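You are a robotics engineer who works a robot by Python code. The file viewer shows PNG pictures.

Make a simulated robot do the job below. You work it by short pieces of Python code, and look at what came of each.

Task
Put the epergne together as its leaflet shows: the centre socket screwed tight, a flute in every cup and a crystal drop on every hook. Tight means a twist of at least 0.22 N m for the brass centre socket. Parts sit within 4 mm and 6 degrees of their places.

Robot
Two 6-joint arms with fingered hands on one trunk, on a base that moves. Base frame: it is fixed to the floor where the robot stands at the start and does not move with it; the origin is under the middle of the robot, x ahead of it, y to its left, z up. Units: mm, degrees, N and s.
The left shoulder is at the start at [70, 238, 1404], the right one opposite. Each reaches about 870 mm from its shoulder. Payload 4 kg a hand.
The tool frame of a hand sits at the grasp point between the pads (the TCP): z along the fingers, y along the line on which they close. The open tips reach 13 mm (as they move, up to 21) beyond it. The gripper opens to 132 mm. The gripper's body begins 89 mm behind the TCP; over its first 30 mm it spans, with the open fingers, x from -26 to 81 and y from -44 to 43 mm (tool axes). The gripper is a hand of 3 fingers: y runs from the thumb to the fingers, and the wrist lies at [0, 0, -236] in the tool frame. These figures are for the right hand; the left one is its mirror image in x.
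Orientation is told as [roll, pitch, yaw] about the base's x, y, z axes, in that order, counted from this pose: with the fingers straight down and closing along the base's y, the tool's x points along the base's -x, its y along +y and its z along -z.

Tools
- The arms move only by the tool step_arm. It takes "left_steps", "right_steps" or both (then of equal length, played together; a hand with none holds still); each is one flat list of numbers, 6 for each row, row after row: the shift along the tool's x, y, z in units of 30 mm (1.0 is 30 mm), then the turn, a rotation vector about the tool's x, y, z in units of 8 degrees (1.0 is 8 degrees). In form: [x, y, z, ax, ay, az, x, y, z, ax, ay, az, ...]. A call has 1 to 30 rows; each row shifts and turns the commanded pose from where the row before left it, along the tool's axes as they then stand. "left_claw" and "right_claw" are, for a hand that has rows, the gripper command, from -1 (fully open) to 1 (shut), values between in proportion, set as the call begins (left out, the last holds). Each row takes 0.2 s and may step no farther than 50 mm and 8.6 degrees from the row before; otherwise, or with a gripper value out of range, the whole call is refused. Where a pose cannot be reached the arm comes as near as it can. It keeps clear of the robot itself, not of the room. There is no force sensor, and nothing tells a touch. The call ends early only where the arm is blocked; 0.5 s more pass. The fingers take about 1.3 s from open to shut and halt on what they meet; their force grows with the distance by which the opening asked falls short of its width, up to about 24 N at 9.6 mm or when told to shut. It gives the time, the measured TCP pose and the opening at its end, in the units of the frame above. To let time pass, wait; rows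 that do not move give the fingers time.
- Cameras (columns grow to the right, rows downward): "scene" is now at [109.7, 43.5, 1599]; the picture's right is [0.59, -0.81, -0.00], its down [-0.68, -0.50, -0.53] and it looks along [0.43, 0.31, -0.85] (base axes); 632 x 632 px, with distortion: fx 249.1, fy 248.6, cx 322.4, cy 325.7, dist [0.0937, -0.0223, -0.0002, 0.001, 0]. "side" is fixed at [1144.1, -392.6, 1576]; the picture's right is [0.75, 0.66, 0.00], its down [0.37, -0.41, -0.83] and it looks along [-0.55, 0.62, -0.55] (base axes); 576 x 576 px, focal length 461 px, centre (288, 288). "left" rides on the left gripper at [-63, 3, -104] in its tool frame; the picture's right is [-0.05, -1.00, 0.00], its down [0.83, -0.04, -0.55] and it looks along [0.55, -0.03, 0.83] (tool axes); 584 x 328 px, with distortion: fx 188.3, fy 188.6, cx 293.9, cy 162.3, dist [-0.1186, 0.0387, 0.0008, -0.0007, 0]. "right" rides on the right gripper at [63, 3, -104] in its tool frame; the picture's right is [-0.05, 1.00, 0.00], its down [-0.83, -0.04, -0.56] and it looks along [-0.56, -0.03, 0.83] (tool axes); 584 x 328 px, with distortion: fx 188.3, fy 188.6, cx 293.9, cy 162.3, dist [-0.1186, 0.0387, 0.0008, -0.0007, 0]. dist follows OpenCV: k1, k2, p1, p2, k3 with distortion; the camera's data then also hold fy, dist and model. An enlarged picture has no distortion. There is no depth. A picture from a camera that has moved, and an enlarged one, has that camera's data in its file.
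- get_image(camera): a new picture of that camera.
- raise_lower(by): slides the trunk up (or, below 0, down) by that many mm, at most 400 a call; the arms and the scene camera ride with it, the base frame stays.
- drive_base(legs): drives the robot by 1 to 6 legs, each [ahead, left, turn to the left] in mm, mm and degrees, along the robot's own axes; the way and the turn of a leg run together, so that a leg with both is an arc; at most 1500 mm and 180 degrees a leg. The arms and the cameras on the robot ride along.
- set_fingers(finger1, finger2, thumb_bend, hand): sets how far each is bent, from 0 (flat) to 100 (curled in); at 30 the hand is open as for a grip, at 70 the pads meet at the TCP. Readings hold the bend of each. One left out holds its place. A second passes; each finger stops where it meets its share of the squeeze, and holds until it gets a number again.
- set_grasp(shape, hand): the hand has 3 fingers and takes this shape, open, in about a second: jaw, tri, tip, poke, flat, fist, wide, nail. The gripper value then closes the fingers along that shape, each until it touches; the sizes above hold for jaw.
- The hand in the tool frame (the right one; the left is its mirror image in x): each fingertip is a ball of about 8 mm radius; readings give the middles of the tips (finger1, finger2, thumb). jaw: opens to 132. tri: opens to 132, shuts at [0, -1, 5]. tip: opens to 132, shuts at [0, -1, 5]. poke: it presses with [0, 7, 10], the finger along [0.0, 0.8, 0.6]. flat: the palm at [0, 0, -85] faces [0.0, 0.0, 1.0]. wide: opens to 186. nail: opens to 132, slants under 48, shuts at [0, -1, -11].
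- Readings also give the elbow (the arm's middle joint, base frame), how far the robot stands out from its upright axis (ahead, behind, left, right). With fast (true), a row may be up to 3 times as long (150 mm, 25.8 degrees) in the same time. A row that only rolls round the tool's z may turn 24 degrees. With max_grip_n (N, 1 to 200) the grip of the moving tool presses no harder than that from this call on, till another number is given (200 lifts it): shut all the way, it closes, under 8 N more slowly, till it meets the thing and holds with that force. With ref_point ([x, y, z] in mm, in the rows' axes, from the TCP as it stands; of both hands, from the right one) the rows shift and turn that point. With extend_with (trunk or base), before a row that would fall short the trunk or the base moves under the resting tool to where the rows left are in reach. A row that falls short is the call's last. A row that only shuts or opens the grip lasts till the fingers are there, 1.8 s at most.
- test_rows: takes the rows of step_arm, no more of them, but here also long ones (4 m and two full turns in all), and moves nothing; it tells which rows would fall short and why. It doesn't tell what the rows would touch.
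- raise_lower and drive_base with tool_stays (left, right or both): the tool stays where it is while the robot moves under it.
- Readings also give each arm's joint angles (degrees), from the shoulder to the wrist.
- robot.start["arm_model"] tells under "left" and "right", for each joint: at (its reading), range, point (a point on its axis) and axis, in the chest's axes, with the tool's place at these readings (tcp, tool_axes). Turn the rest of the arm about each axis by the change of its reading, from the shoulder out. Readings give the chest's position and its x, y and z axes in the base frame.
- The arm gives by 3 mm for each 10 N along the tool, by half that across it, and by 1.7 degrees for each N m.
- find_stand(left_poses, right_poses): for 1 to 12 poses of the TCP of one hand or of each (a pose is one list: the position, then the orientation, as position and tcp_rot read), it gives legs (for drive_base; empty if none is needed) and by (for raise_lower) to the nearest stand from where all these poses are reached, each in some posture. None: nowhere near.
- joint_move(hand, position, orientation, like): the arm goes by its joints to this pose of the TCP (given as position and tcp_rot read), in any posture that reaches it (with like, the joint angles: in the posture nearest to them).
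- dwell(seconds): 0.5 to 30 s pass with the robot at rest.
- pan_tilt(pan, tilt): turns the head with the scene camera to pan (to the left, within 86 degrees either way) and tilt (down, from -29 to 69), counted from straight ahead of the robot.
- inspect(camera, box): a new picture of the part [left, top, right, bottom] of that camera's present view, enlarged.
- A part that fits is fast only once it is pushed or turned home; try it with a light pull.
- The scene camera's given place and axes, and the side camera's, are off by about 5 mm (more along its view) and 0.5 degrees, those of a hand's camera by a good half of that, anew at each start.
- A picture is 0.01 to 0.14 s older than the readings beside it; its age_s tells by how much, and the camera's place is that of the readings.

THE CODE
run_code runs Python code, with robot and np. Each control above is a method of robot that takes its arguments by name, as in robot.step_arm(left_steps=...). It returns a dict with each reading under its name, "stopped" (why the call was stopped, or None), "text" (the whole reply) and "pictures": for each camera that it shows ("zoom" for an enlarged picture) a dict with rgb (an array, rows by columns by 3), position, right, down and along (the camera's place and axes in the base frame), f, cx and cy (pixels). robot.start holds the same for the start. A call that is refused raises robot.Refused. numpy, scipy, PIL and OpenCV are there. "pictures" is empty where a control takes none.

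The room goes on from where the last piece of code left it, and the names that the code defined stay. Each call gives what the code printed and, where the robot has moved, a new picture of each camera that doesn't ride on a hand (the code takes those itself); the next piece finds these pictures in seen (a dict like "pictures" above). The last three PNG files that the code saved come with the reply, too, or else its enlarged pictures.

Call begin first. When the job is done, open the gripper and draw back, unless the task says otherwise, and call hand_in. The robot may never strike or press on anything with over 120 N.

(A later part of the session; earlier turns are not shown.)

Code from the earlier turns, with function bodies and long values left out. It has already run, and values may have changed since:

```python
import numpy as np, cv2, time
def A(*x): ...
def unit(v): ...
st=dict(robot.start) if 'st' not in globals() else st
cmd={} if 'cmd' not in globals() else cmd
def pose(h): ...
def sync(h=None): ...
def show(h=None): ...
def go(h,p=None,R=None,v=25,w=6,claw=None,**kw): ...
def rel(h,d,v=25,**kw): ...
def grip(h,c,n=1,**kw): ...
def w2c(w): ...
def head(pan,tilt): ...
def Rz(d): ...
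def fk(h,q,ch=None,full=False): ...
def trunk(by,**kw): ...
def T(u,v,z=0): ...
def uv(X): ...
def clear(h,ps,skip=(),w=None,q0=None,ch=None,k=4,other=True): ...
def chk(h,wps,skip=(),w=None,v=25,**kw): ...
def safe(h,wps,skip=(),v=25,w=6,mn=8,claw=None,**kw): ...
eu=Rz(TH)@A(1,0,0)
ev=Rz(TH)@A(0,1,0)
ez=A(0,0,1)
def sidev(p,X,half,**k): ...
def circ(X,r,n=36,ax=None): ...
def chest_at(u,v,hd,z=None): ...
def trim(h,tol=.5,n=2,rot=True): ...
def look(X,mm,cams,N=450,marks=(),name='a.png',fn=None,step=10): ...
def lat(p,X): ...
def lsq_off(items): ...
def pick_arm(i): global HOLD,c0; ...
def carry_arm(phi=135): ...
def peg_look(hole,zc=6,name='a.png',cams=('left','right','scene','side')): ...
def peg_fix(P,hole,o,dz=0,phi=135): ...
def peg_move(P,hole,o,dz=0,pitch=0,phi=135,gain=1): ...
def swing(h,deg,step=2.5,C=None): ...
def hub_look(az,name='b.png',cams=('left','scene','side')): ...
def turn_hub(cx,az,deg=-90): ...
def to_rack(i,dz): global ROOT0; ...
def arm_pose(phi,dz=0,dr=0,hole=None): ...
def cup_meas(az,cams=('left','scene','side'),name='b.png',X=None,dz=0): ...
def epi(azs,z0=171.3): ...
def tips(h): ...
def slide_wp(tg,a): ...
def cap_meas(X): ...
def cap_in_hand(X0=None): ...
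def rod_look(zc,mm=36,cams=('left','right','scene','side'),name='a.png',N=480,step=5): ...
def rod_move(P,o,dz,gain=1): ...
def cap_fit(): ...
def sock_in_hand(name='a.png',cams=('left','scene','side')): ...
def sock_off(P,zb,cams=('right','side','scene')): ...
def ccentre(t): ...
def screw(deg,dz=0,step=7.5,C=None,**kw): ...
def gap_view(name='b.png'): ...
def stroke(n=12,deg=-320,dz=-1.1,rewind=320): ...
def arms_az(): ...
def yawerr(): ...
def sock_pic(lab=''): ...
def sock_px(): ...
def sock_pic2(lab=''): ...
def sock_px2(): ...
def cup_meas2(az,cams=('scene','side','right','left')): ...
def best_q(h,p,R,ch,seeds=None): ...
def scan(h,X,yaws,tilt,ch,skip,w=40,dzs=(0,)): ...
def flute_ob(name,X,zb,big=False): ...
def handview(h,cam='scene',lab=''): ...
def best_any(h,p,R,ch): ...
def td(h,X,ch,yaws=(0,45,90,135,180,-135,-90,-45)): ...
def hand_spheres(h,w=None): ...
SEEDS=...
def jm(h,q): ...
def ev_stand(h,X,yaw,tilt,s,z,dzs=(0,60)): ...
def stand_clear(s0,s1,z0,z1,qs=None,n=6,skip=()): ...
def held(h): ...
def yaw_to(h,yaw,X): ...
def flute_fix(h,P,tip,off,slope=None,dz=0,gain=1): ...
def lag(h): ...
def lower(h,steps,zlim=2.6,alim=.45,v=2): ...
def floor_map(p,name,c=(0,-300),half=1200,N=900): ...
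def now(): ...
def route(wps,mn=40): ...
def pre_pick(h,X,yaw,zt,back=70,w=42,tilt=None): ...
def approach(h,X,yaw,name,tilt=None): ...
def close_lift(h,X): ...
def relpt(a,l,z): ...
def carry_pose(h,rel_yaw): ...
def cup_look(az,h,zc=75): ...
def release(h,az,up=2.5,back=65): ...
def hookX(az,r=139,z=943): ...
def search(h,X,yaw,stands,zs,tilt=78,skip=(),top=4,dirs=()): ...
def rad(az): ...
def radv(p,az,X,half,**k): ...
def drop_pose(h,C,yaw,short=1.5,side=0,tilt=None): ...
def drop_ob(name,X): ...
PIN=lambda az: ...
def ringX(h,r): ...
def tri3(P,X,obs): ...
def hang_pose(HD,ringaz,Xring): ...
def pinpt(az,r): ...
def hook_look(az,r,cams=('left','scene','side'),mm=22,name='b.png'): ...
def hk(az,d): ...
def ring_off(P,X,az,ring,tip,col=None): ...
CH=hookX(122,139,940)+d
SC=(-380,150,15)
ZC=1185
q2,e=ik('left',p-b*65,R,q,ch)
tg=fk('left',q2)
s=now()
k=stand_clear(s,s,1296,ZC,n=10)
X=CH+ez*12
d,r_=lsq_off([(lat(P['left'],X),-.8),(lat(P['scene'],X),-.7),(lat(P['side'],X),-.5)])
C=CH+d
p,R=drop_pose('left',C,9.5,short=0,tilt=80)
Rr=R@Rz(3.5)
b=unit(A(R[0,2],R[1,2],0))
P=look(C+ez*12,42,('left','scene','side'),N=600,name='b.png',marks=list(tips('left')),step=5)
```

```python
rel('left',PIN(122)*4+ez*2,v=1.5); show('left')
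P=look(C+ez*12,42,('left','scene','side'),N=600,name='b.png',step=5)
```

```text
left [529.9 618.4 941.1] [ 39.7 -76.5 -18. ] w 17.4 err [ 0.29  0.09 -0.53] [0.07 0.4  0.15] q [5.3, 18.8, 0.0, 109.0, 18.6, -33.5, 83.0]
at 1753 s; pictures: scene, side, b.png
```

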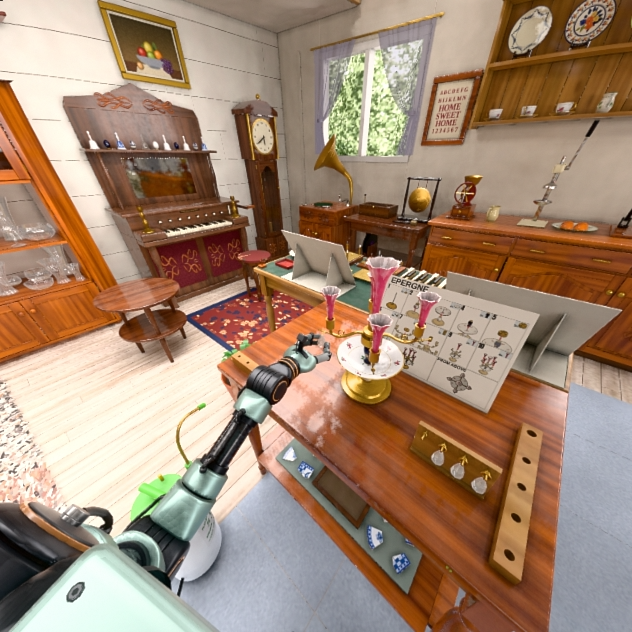

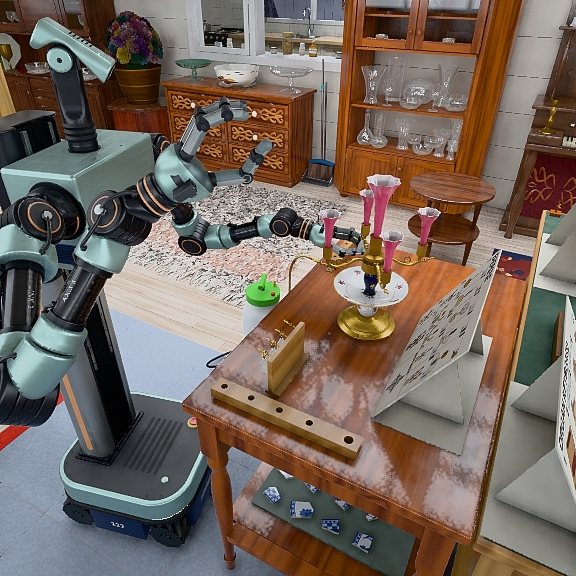

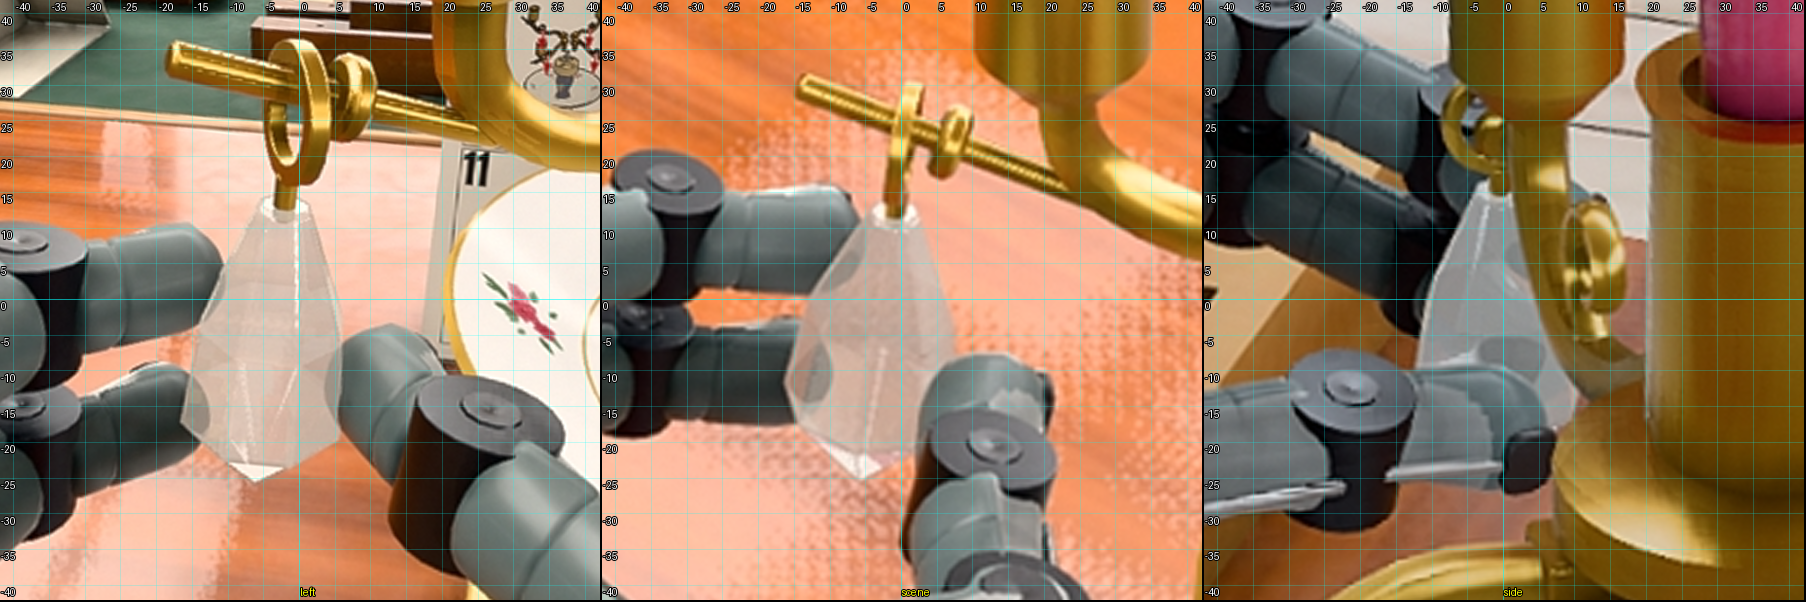

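```python
rel('left',PIN(122)*3+ez*2.2,v=2); rel('left',PIN(122)*28,v=4); drop_ob('hd122',None); show('left')
p,R=pose('left'); X=p+R@A(-38.5,3,0)
P=look(X-ez*27,42,('left','scene','side'),N=600,name='a.png',step=5)
P2=look(X,16,('left','scene','side'),N=600,name='b.png',step=5,marks=[circ(X,8.4,ax=rad(122)),circ(X,5.8,ax=rad(122))])
```

```text
left [508.7 640.  954.1] [ 39.7 -76.5 -18. ] w 17.4 err [-0.26  0.89  0.18] [0.07 0.4  0.15] q [3.9, 27.0, 0.0, 110.6, 21.2, -32.6, 88.9]
at 1756 s; pictures: scene, side, a.png, b.png
```

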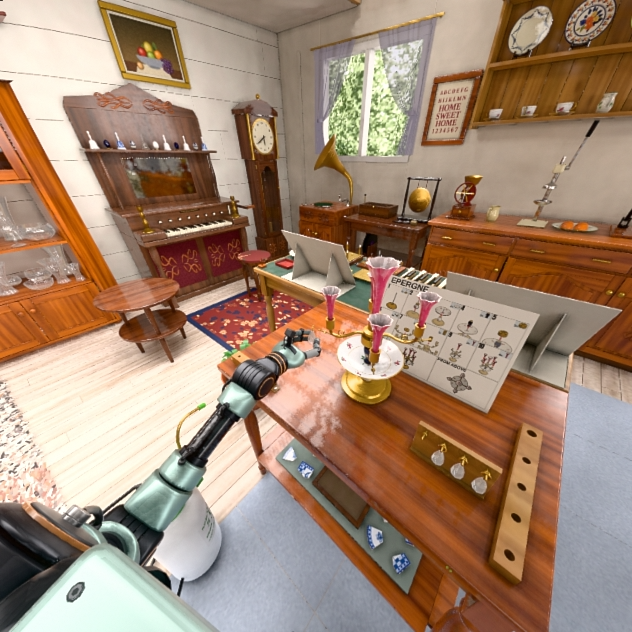

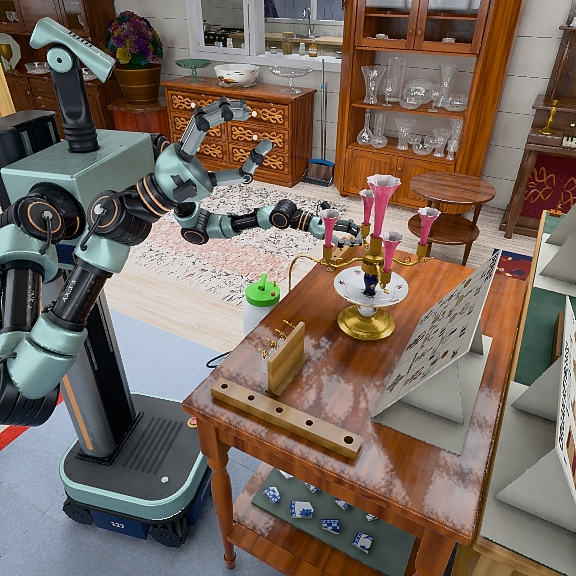

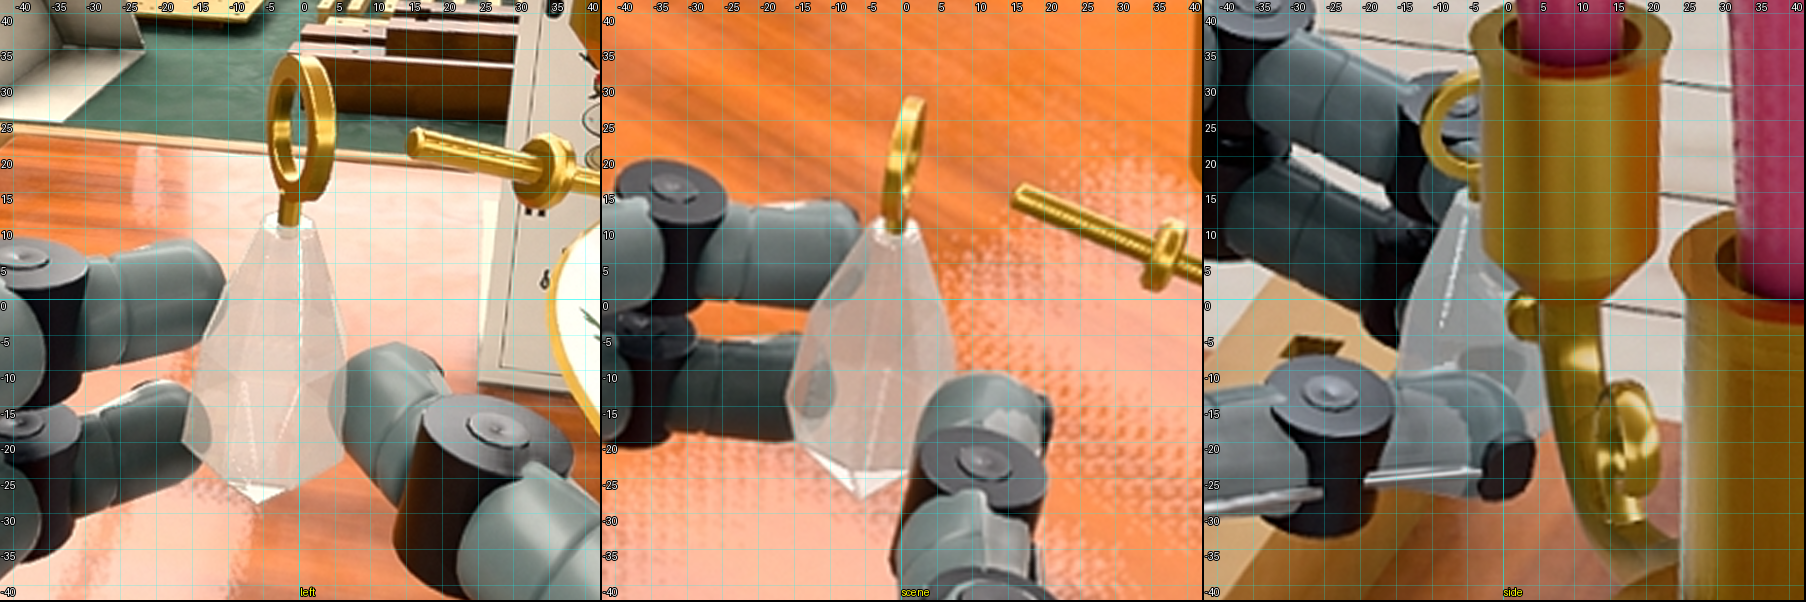

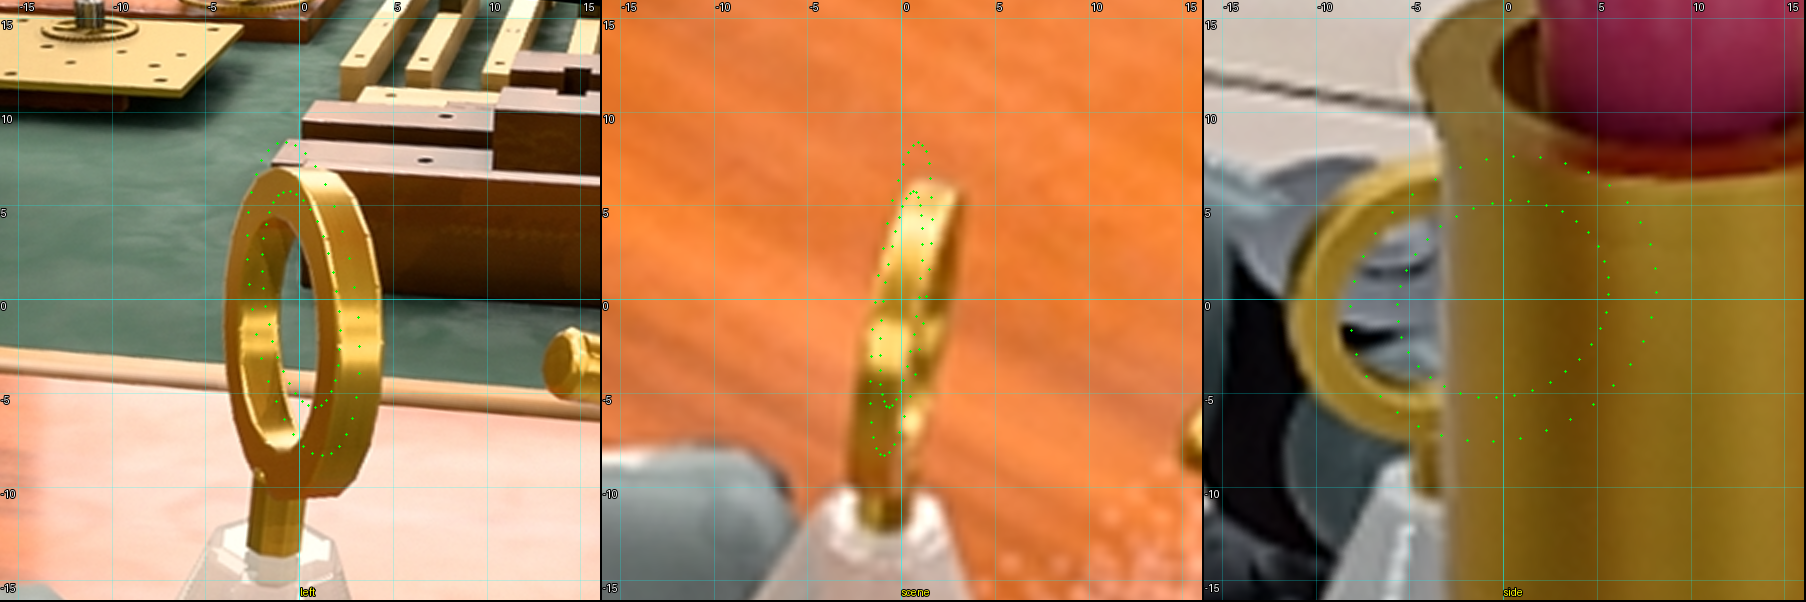

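```python
Xr,res=tri3(P2,X,dict(left=(.1,-1.9),scene=(.2,-2.),side=(-3,0))); print(Xr-X,res)
Xt,res=tri3(P,X-ez*27,dict(left=(-5.8,-28.3),scene=(-6,-27.8))); print(hk(122,Xr-Xt),res)
up=unit(ez-rad(122)*np.tan(np.radians(5.7)))
p,R=pose('left'); HD=dict(h='left',ring=R.T@(Xr-p),ax=R.T@rad(122),up=R.T@up); print(HD)
for s in [(-265,420,0),(-265,380,0),(-295,400,-12)]:
    for z in (1170,1230):
        ch=chest_at(*s,z); row=[]
        for r in (139,170,185):
            p1,R1=hang_pose(HD,32,pinpt(32,r)); q=best_q('left',p1,R1,ch,SEEDS)
            row.append(None if q is None else (round(jm('left',q)),clear('left',[(p1,R1)],q0=q,ch=ch,other=False,k=1)))
        print(s,z,row)
print(np.degrees(np.arctan2(R1[:,2]@ev,R1[:,2]@eu)))
```

```text
[-2.13 -1.76 -0.45] [0.8 1.  0.6]
[-6.5  3.8 64.9] [0.5 0.5]
{'h': 'left', 'ring': array([-37.72,   2.06,  -2.52]), 'ax': array([ 0.21,  0.9 , -0.37]), 'up': array([-0.99,  0.06, -0.14])}
(-265, 420, 0) 1170 [(24, [('E0h', (17, 'f', 0))]), (22, [('E0h', (20, 'th', 0))]), (21, [('E0h', (20, 'th', 0))])]
(-265, 420, 0) 1230 [(23, [('E0h', (17, 'f', 0))]), (22, [('E0h', (20, 'th', 0))]), None]
(-265, 380, 0) 1170 [(21, [('E0h', (17, 'f', 0))]), (19, [('E0h', (20, 'th', 0))]), (17, [('E0h', (20, 'th', 0))])]
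(-265, 380, 0) 1230 [(21, [('E0h', (17, 'f', 0))]), None, None]
(-295, 400, -12) 1170 [(28, [('E0h', (17, 'f', 0))]), (24, [('E0h', (20, 'th', 0))]), (21, [('E0h', (20, 'th', 0))])]
(-295, 400, -12) 1230 [(27, [('E0h', (17, 'f', 0))]), (22, [('E0h', (20, 'th', 0))]), (9, [('E0h', (20, 'th', 0))])]
-81.16546940642405
at 1756 s; pictures: none, as the robot has not moved
```

```python
route([(-378,385,15)],mn=18)
s=now(); tg=hang_pose(HD,32+s[2],relpt(560,330,1000)); chk('left',[tg]); safe('left',[tg],v=22,mn=50)
route([(-378,415,0),(-267,415,0)])
s=now(); k=stand_clear(s,s,st['chest position'][2],1170,n=3); print(k)
trunk(1172-st['chest position'][2]); head(12,32)
w1=hang_pose(HD,32,pinpt(32,170)+ev*110); w2=hang_pose(HD,32,pinpt(32,168)); chk('left',[w1,w2]); print(uv(held('left')))
```

```text
None [30.7, 279.8, 27.5]
stand [-381.1  386.8   14.7]
left q [  34.   38.    0.   55.  114. -103.   -0.] err 0.2 margin 12.2 jump 19.4 [('armrack', (107, 'lump', 0)), ('table', (138, 'lump', 0)), ('armtab', (186, 'lump', 0)), ('E1h', (195, 'th', 0))]
None [135.5, 334.0, 13.0]
stand [-266.9  416.5    0.2]
{'left': ('armrack', (94, 'fore', 0)), 'right': ('table', (209, 'elbow', 0))}
left q [ 50.  16.   0.  44.  92. -93.   1.] err 30.7 margin 6.3 jump 12.4 [('E0h', (20, 'th', 12)), ('E0b', (29, 'th', 12)), ('leaflet', (30, 'f', 12)), ('E0cup', (31, 'th', 12))]
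[294.24 744.63 948.24]
at 1767 s; pictures: scene, side
```

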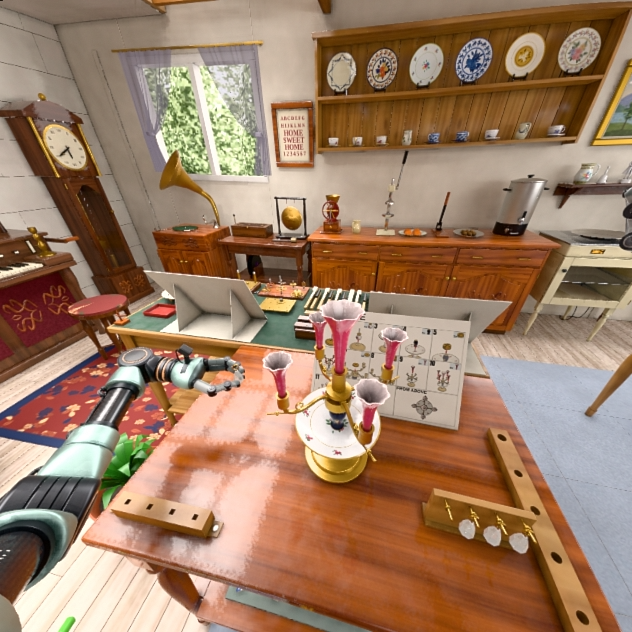

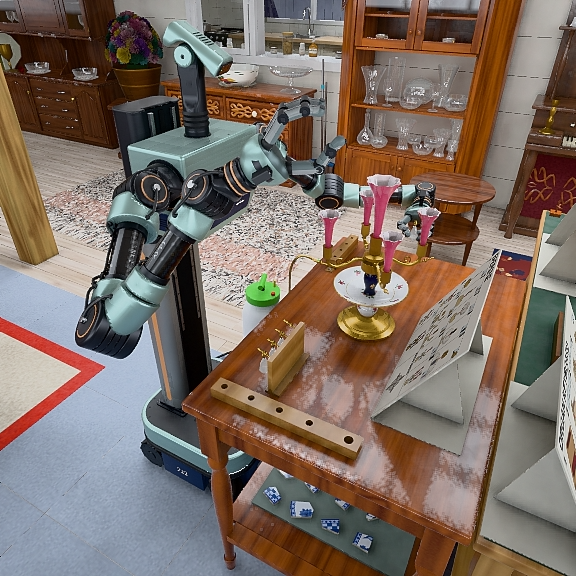

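```python
w0=hang_pose(HD,32,T(335,665,993)); w1=hang_pose(HD,32,pinpt(32,172)+ev*35-eu*12); chk('left',[w0,w1,w2])
safe('left',[w0,w1,w2],v=10,mn=15); trim('left'); show('left')
P2,X=hook_look(32,160)
```

```text
left q [ 50.  16.   0.  44.  92. -93.   1.] err 0.1 margin 12.7 jump 4.7 [('E0h', (20, 'th', 12)), ('E0b', (29, 'th', 12)), ('leaflet', (30, 'f', 12)), ('E0cup', (31, 'th', 12))]
left [752.8 635.8 954. ] [ 22.2 -81.1 -90.6] w 17.4 err [-0.48 -0.38 -1.52] [0.08 0.04 0.21] q [48.5, 15.8, 0.0, 45.8, 92.6, -92.6, 1.5]
at 1775 s; pictures: scene, side, b.png
```

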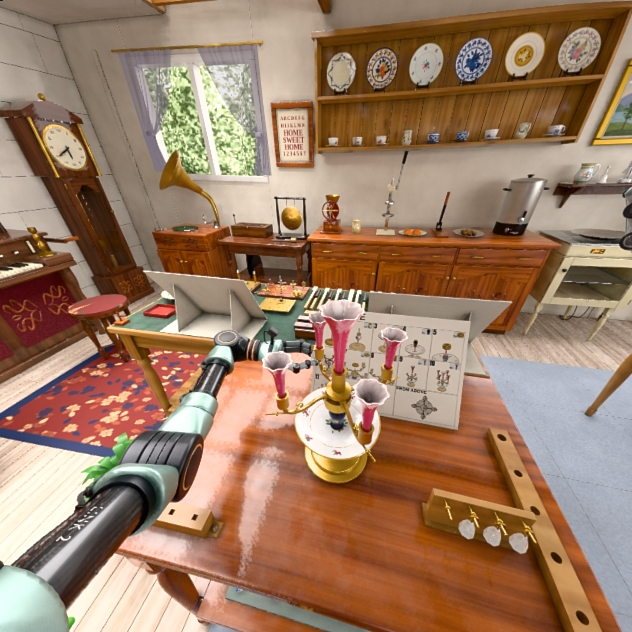

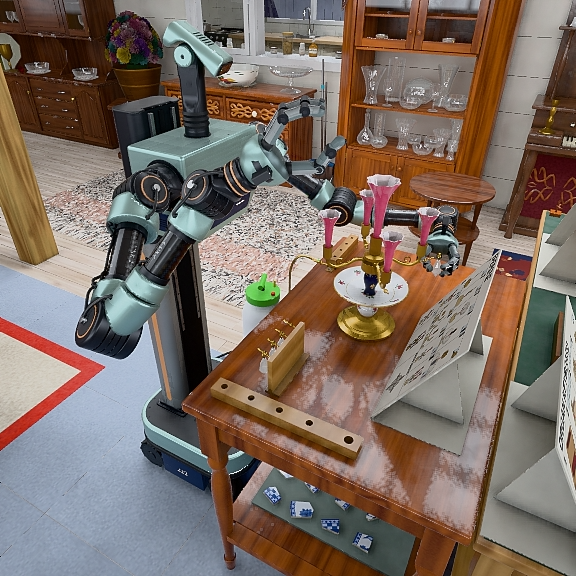

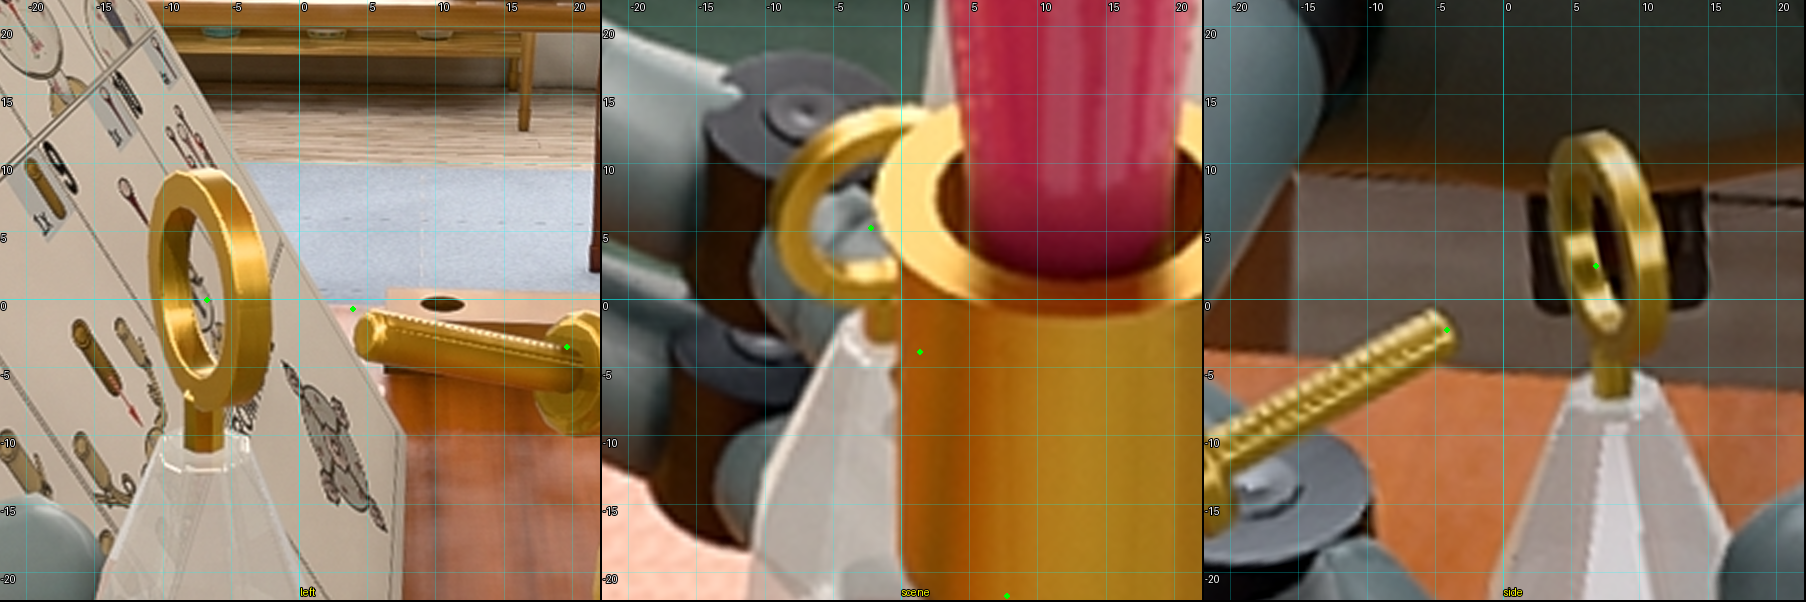

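```python
s_,e_=ring_off(P2,X,32,dict(left=(-6.6,.8),side=(7.8,3.7)),dict(left=(5.,-2.6),side=(-4.2,-2.3)),dict(left=(21,-5.4),side=(-22.5,-12.5)))
a,r1=tri3(P2,X,dict(left=(-6.6,.8),side=(7.8,3.7),scene=(-.8,6.7))); print(hk(32,a-pinpt(32,168)),r1)
```

```text
pin dir [20.1 -0.2  7.1]
ring-tip (rad,tan,z) [12.  -1.9  5.1] off the pin line [ 0.  -1.9  0.9] [0.6 0.6] [0.4 0.4] tip [ 0.5  2.3 -1.3]
[-0.5 -1.  -0.2] [1.  0.8 0.5]
at 1775 s; pictures: none, as the robot has not moved
```

```python
rel('left',-e_-PIN(32)*8.5,v=3); show('left')
P2,X=hook_look(32,156,mm=16)
```

```text
left [746.  631.  952.1] [ 22.5 -81.2 -90.7] w 17.4 err [-0.24 -0.87  0.29] [-0.02 -0.    0.41] q [46.0, 16.0, 0.0, 49.7, 93.2, -92.1, 2.9]
at 1776 s; pictures: scene, side, b.png
```

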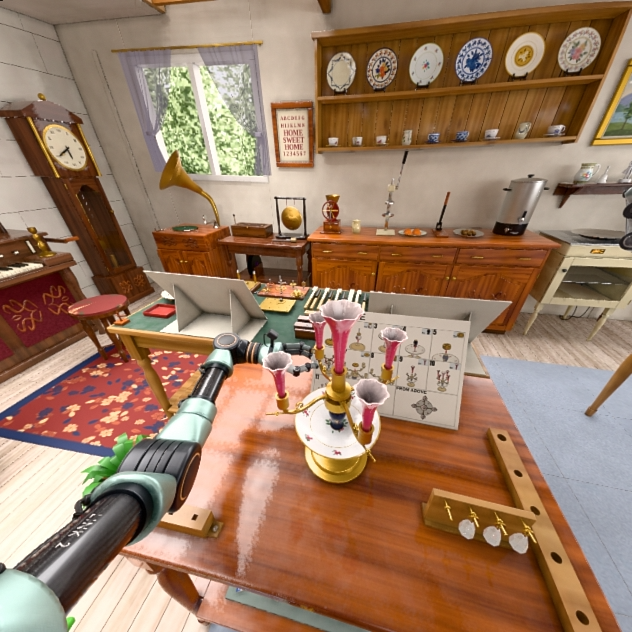

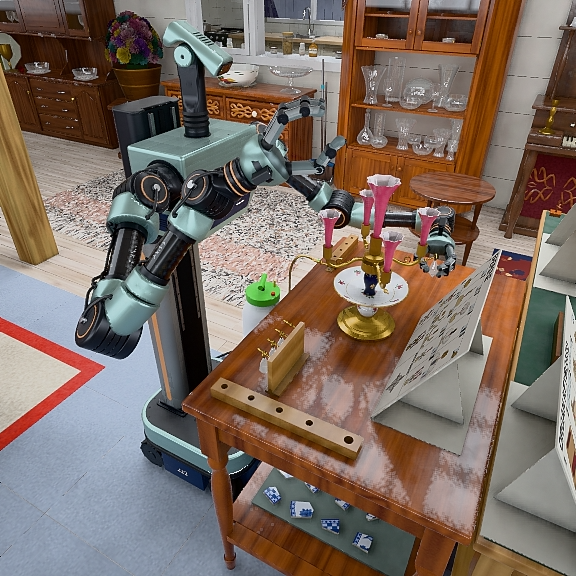

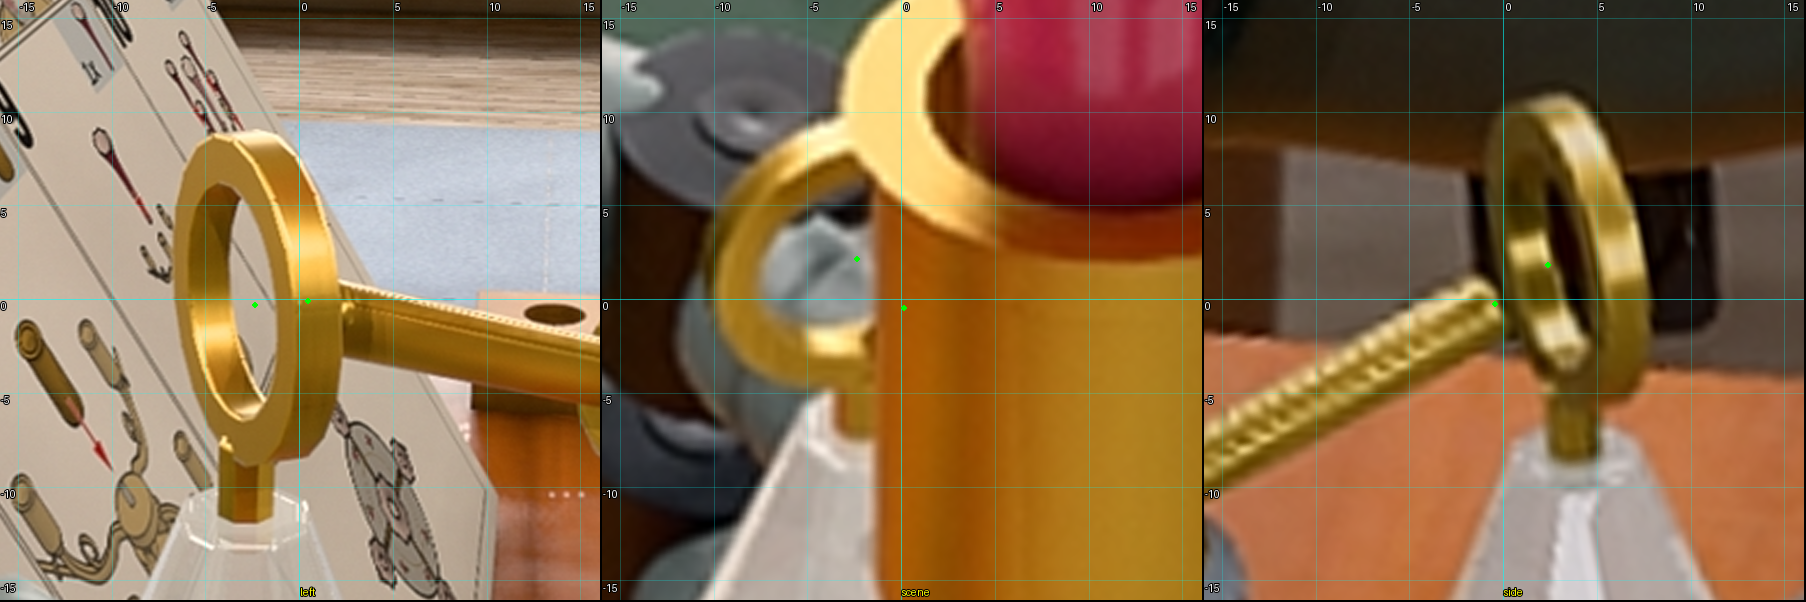

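```python
rel('left',-PIN(32)*8-ez*.5,v=2); rel('left',-PIN(32)*10-ez*1,v=2.5); show('left')
P2,X=hook_look(32,141,mm=16)
```

```text
left [733.8 619.8 945.1] [ 22.1 -81.2 -90.5] w 17.0 err [-0.36 -0.07  0.65] [-0.02  0.06  0.21] q [41.4, 15.9, 0.0, 56.4, 93.9, -90.9, 5.2]
at 1778 s; pictures: scene, side, b.png
```

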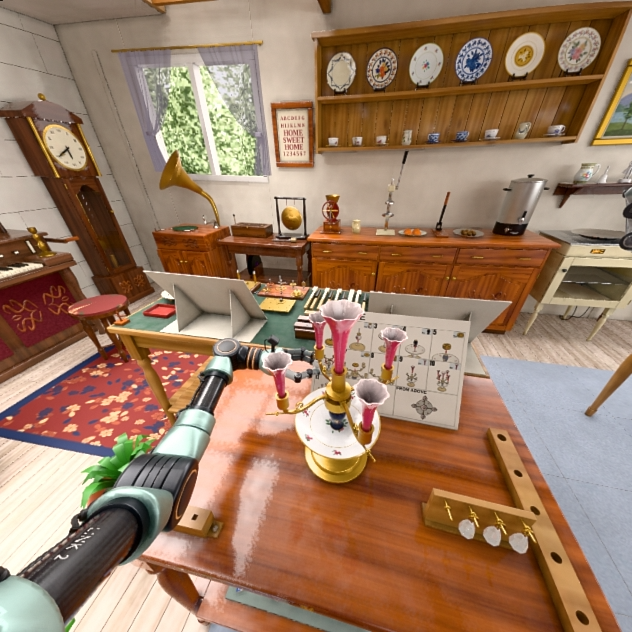

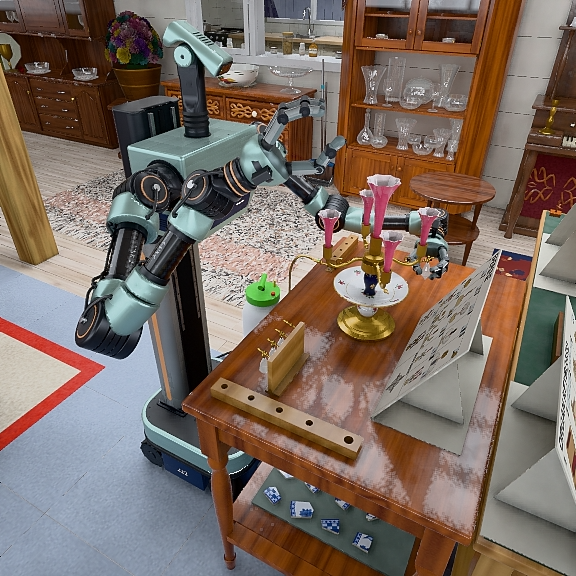

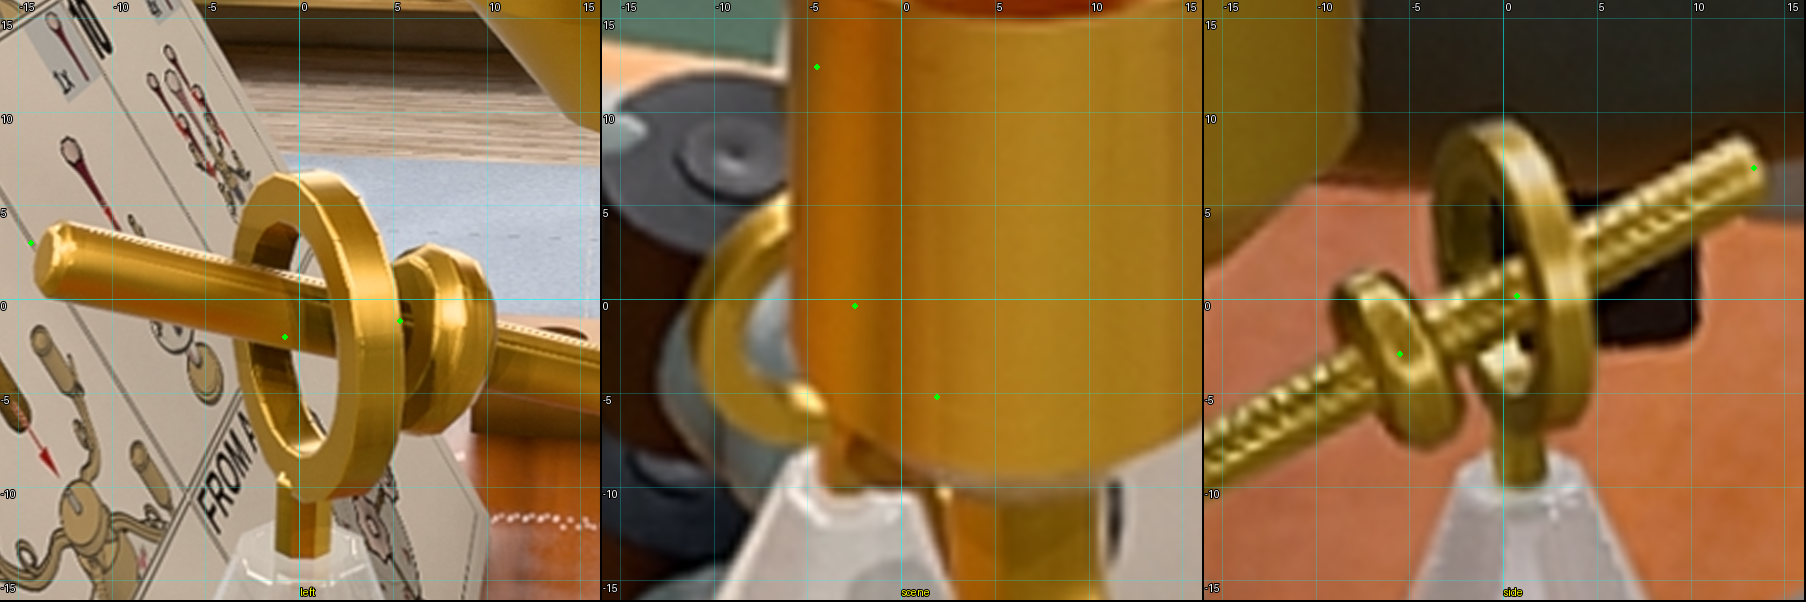

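```python
rel('left',-rad(122)*2.4-ez*1.5-PIN(32)*1.2,v=1.5); rel('left',-ez*2,v=1.5); show('left')
P2,X=hook_look(32,141,mm=16)
```

```text
left [733.9 616.1 942.4] [ 22.1 -81.2 -90.4] w 17.0 err [-1.15 -1.27  1.85] [-0.02  0.06  0.31] q [41.3, 15.4, 0.0, 56.2, 93.6, -90.6, 4.8]
at 1780 s; pictures: scene, side, b.png
```

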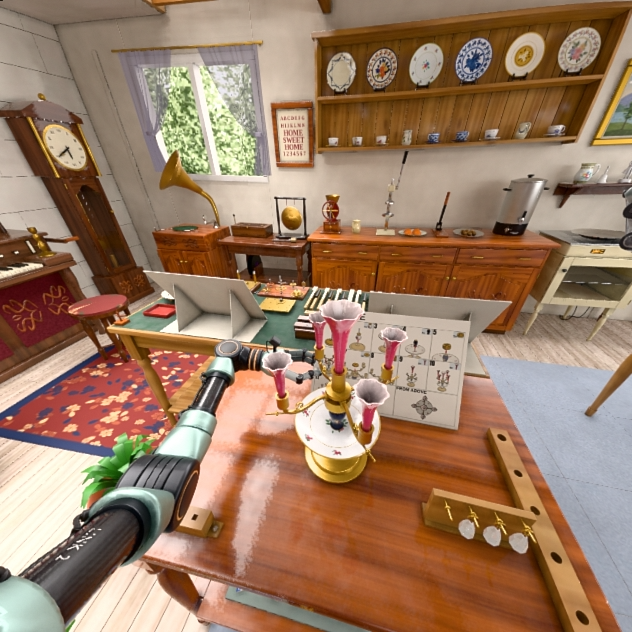

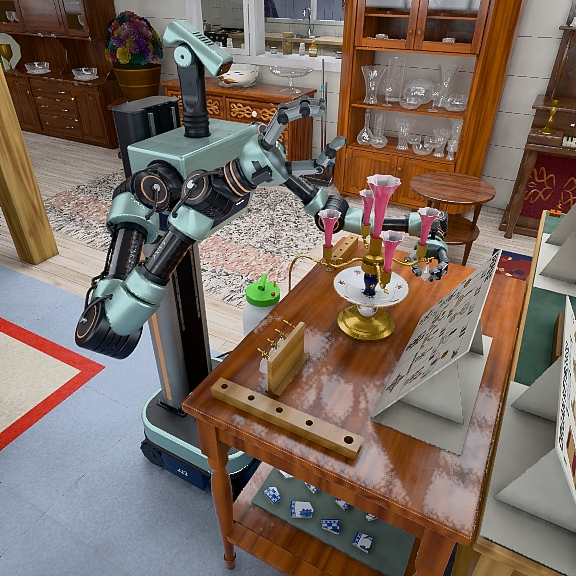

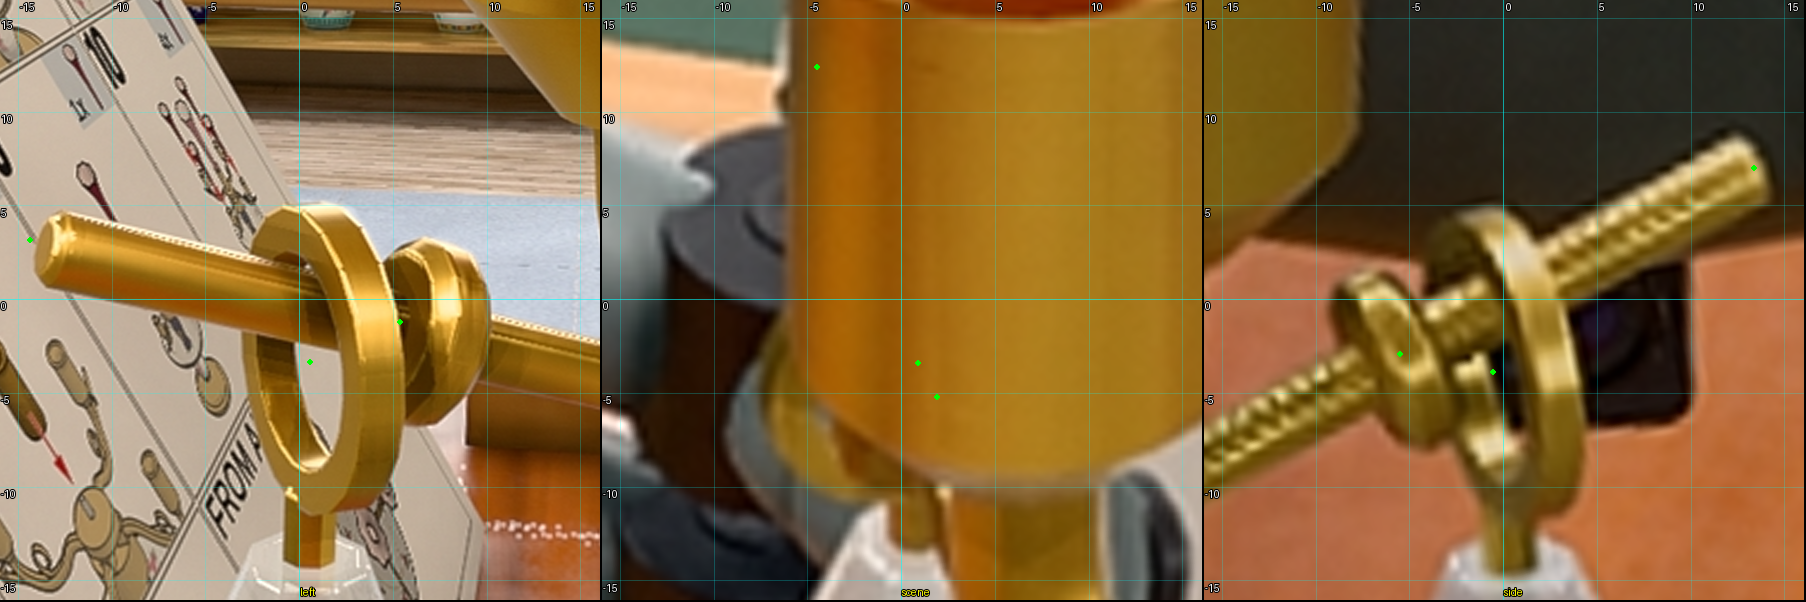

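```python
rel('left',-ez*.7-PIN(32)*.8,v=1)
def let_go(h):
    grip(h,1,2,max_grip_n=2); grip(h,w2c(23),4); grip(h,w2c(36),4); robot.dwell(seconds=1.5)
let_go('left')
P2,X=hook_look(32,141,mm=16)
P=look(hookX(32,139,952),45,('left','scene','side'),N=600,name='a.png',step=5,fn=sidev)
```

```text
at 1786 s; pictures: scene, side, b.png, a.png
```

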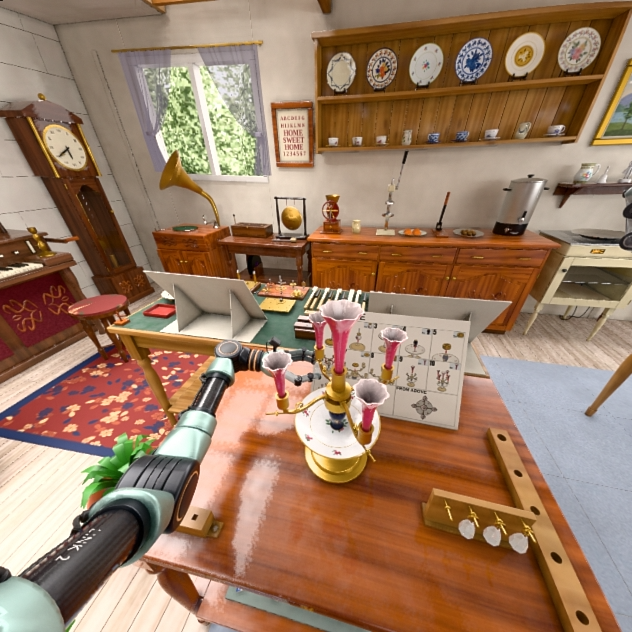

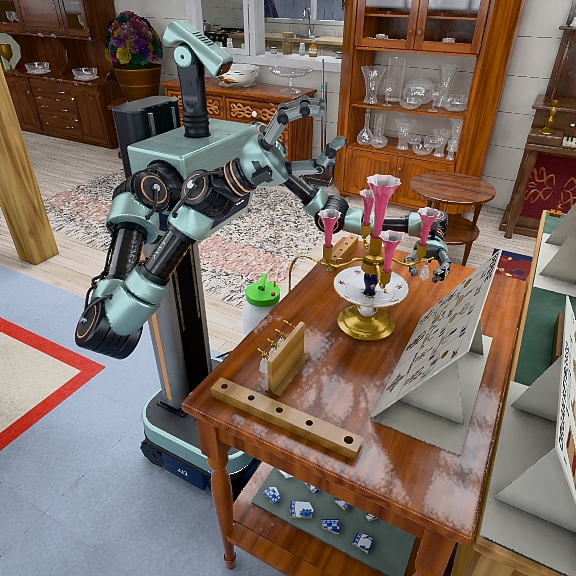

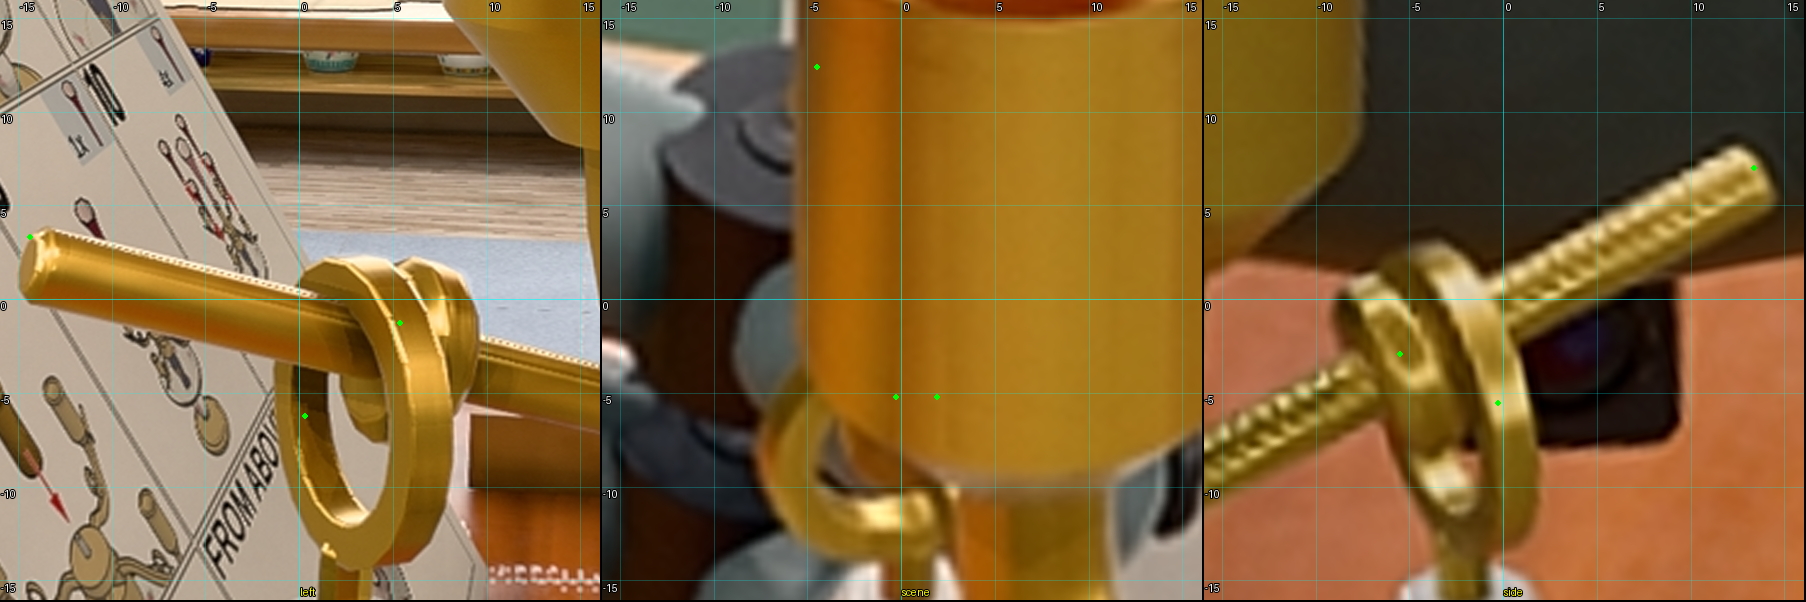

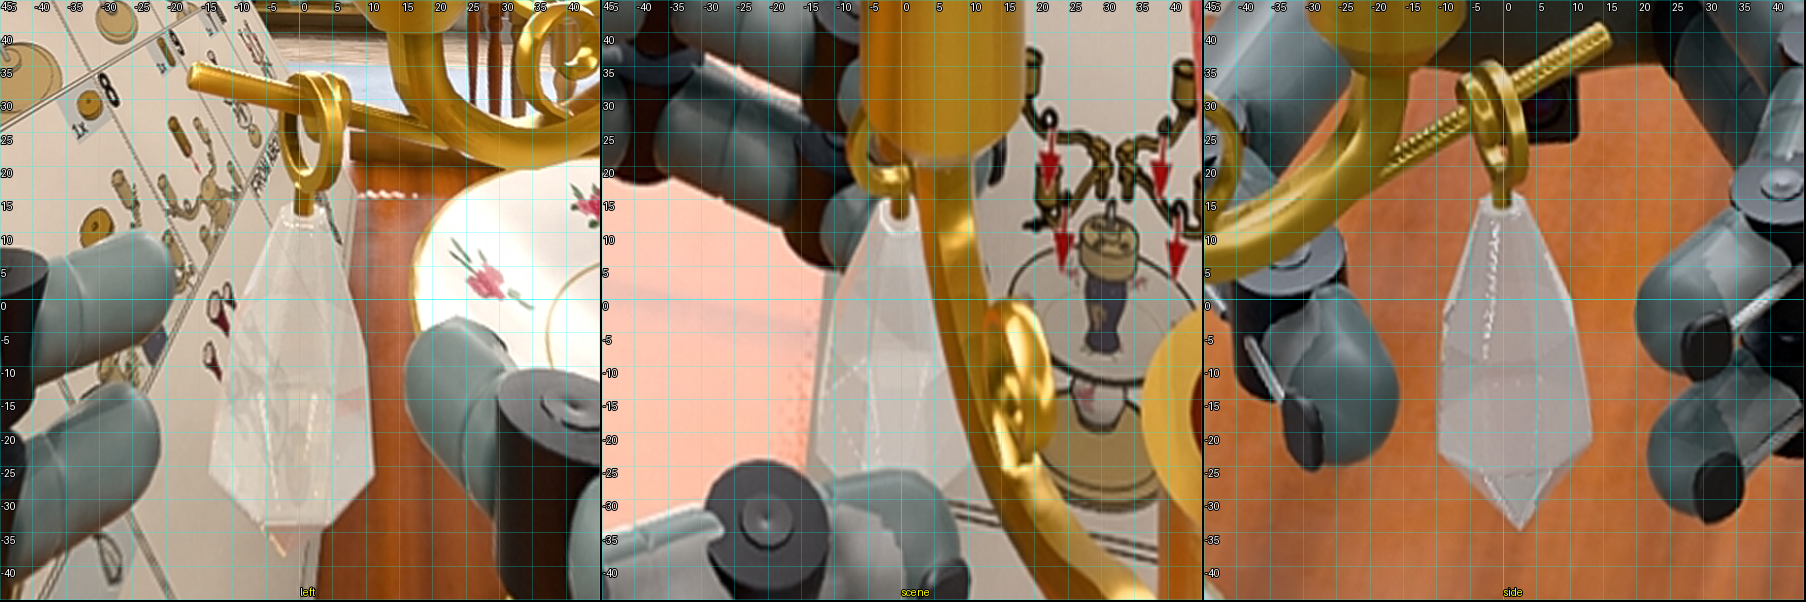

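```python
sync('left'); p,R=cmd['left']; b=unit(A(R[0,2],R[1,2],0))
drop_ob('hd32',hookX(32,140,940))
wp=[(p-b*50,None),(T(320,670,960),None),(T(270,740,990),None)]
chk('left',wp,v=8); safe('left',wp,v=10,mn=2)
P=look(hookX(32,139,952),45,('left','scene','side'),N=600,name='a.png',step=5,fn=sidev)
```

```text
left q [ 27.  44.   0.  69. 123. -97.   7.] err 0.2 margin 18.1 jump 1.6 [('hd32a', (7, 'th', 0)), ('hd32b', (8, 'f', 0)), ('hd32c', (10, 'f', 0)), ('plate', (24, 'th', 0))]
at 1792 s; pictures: scene, side, a.png
```

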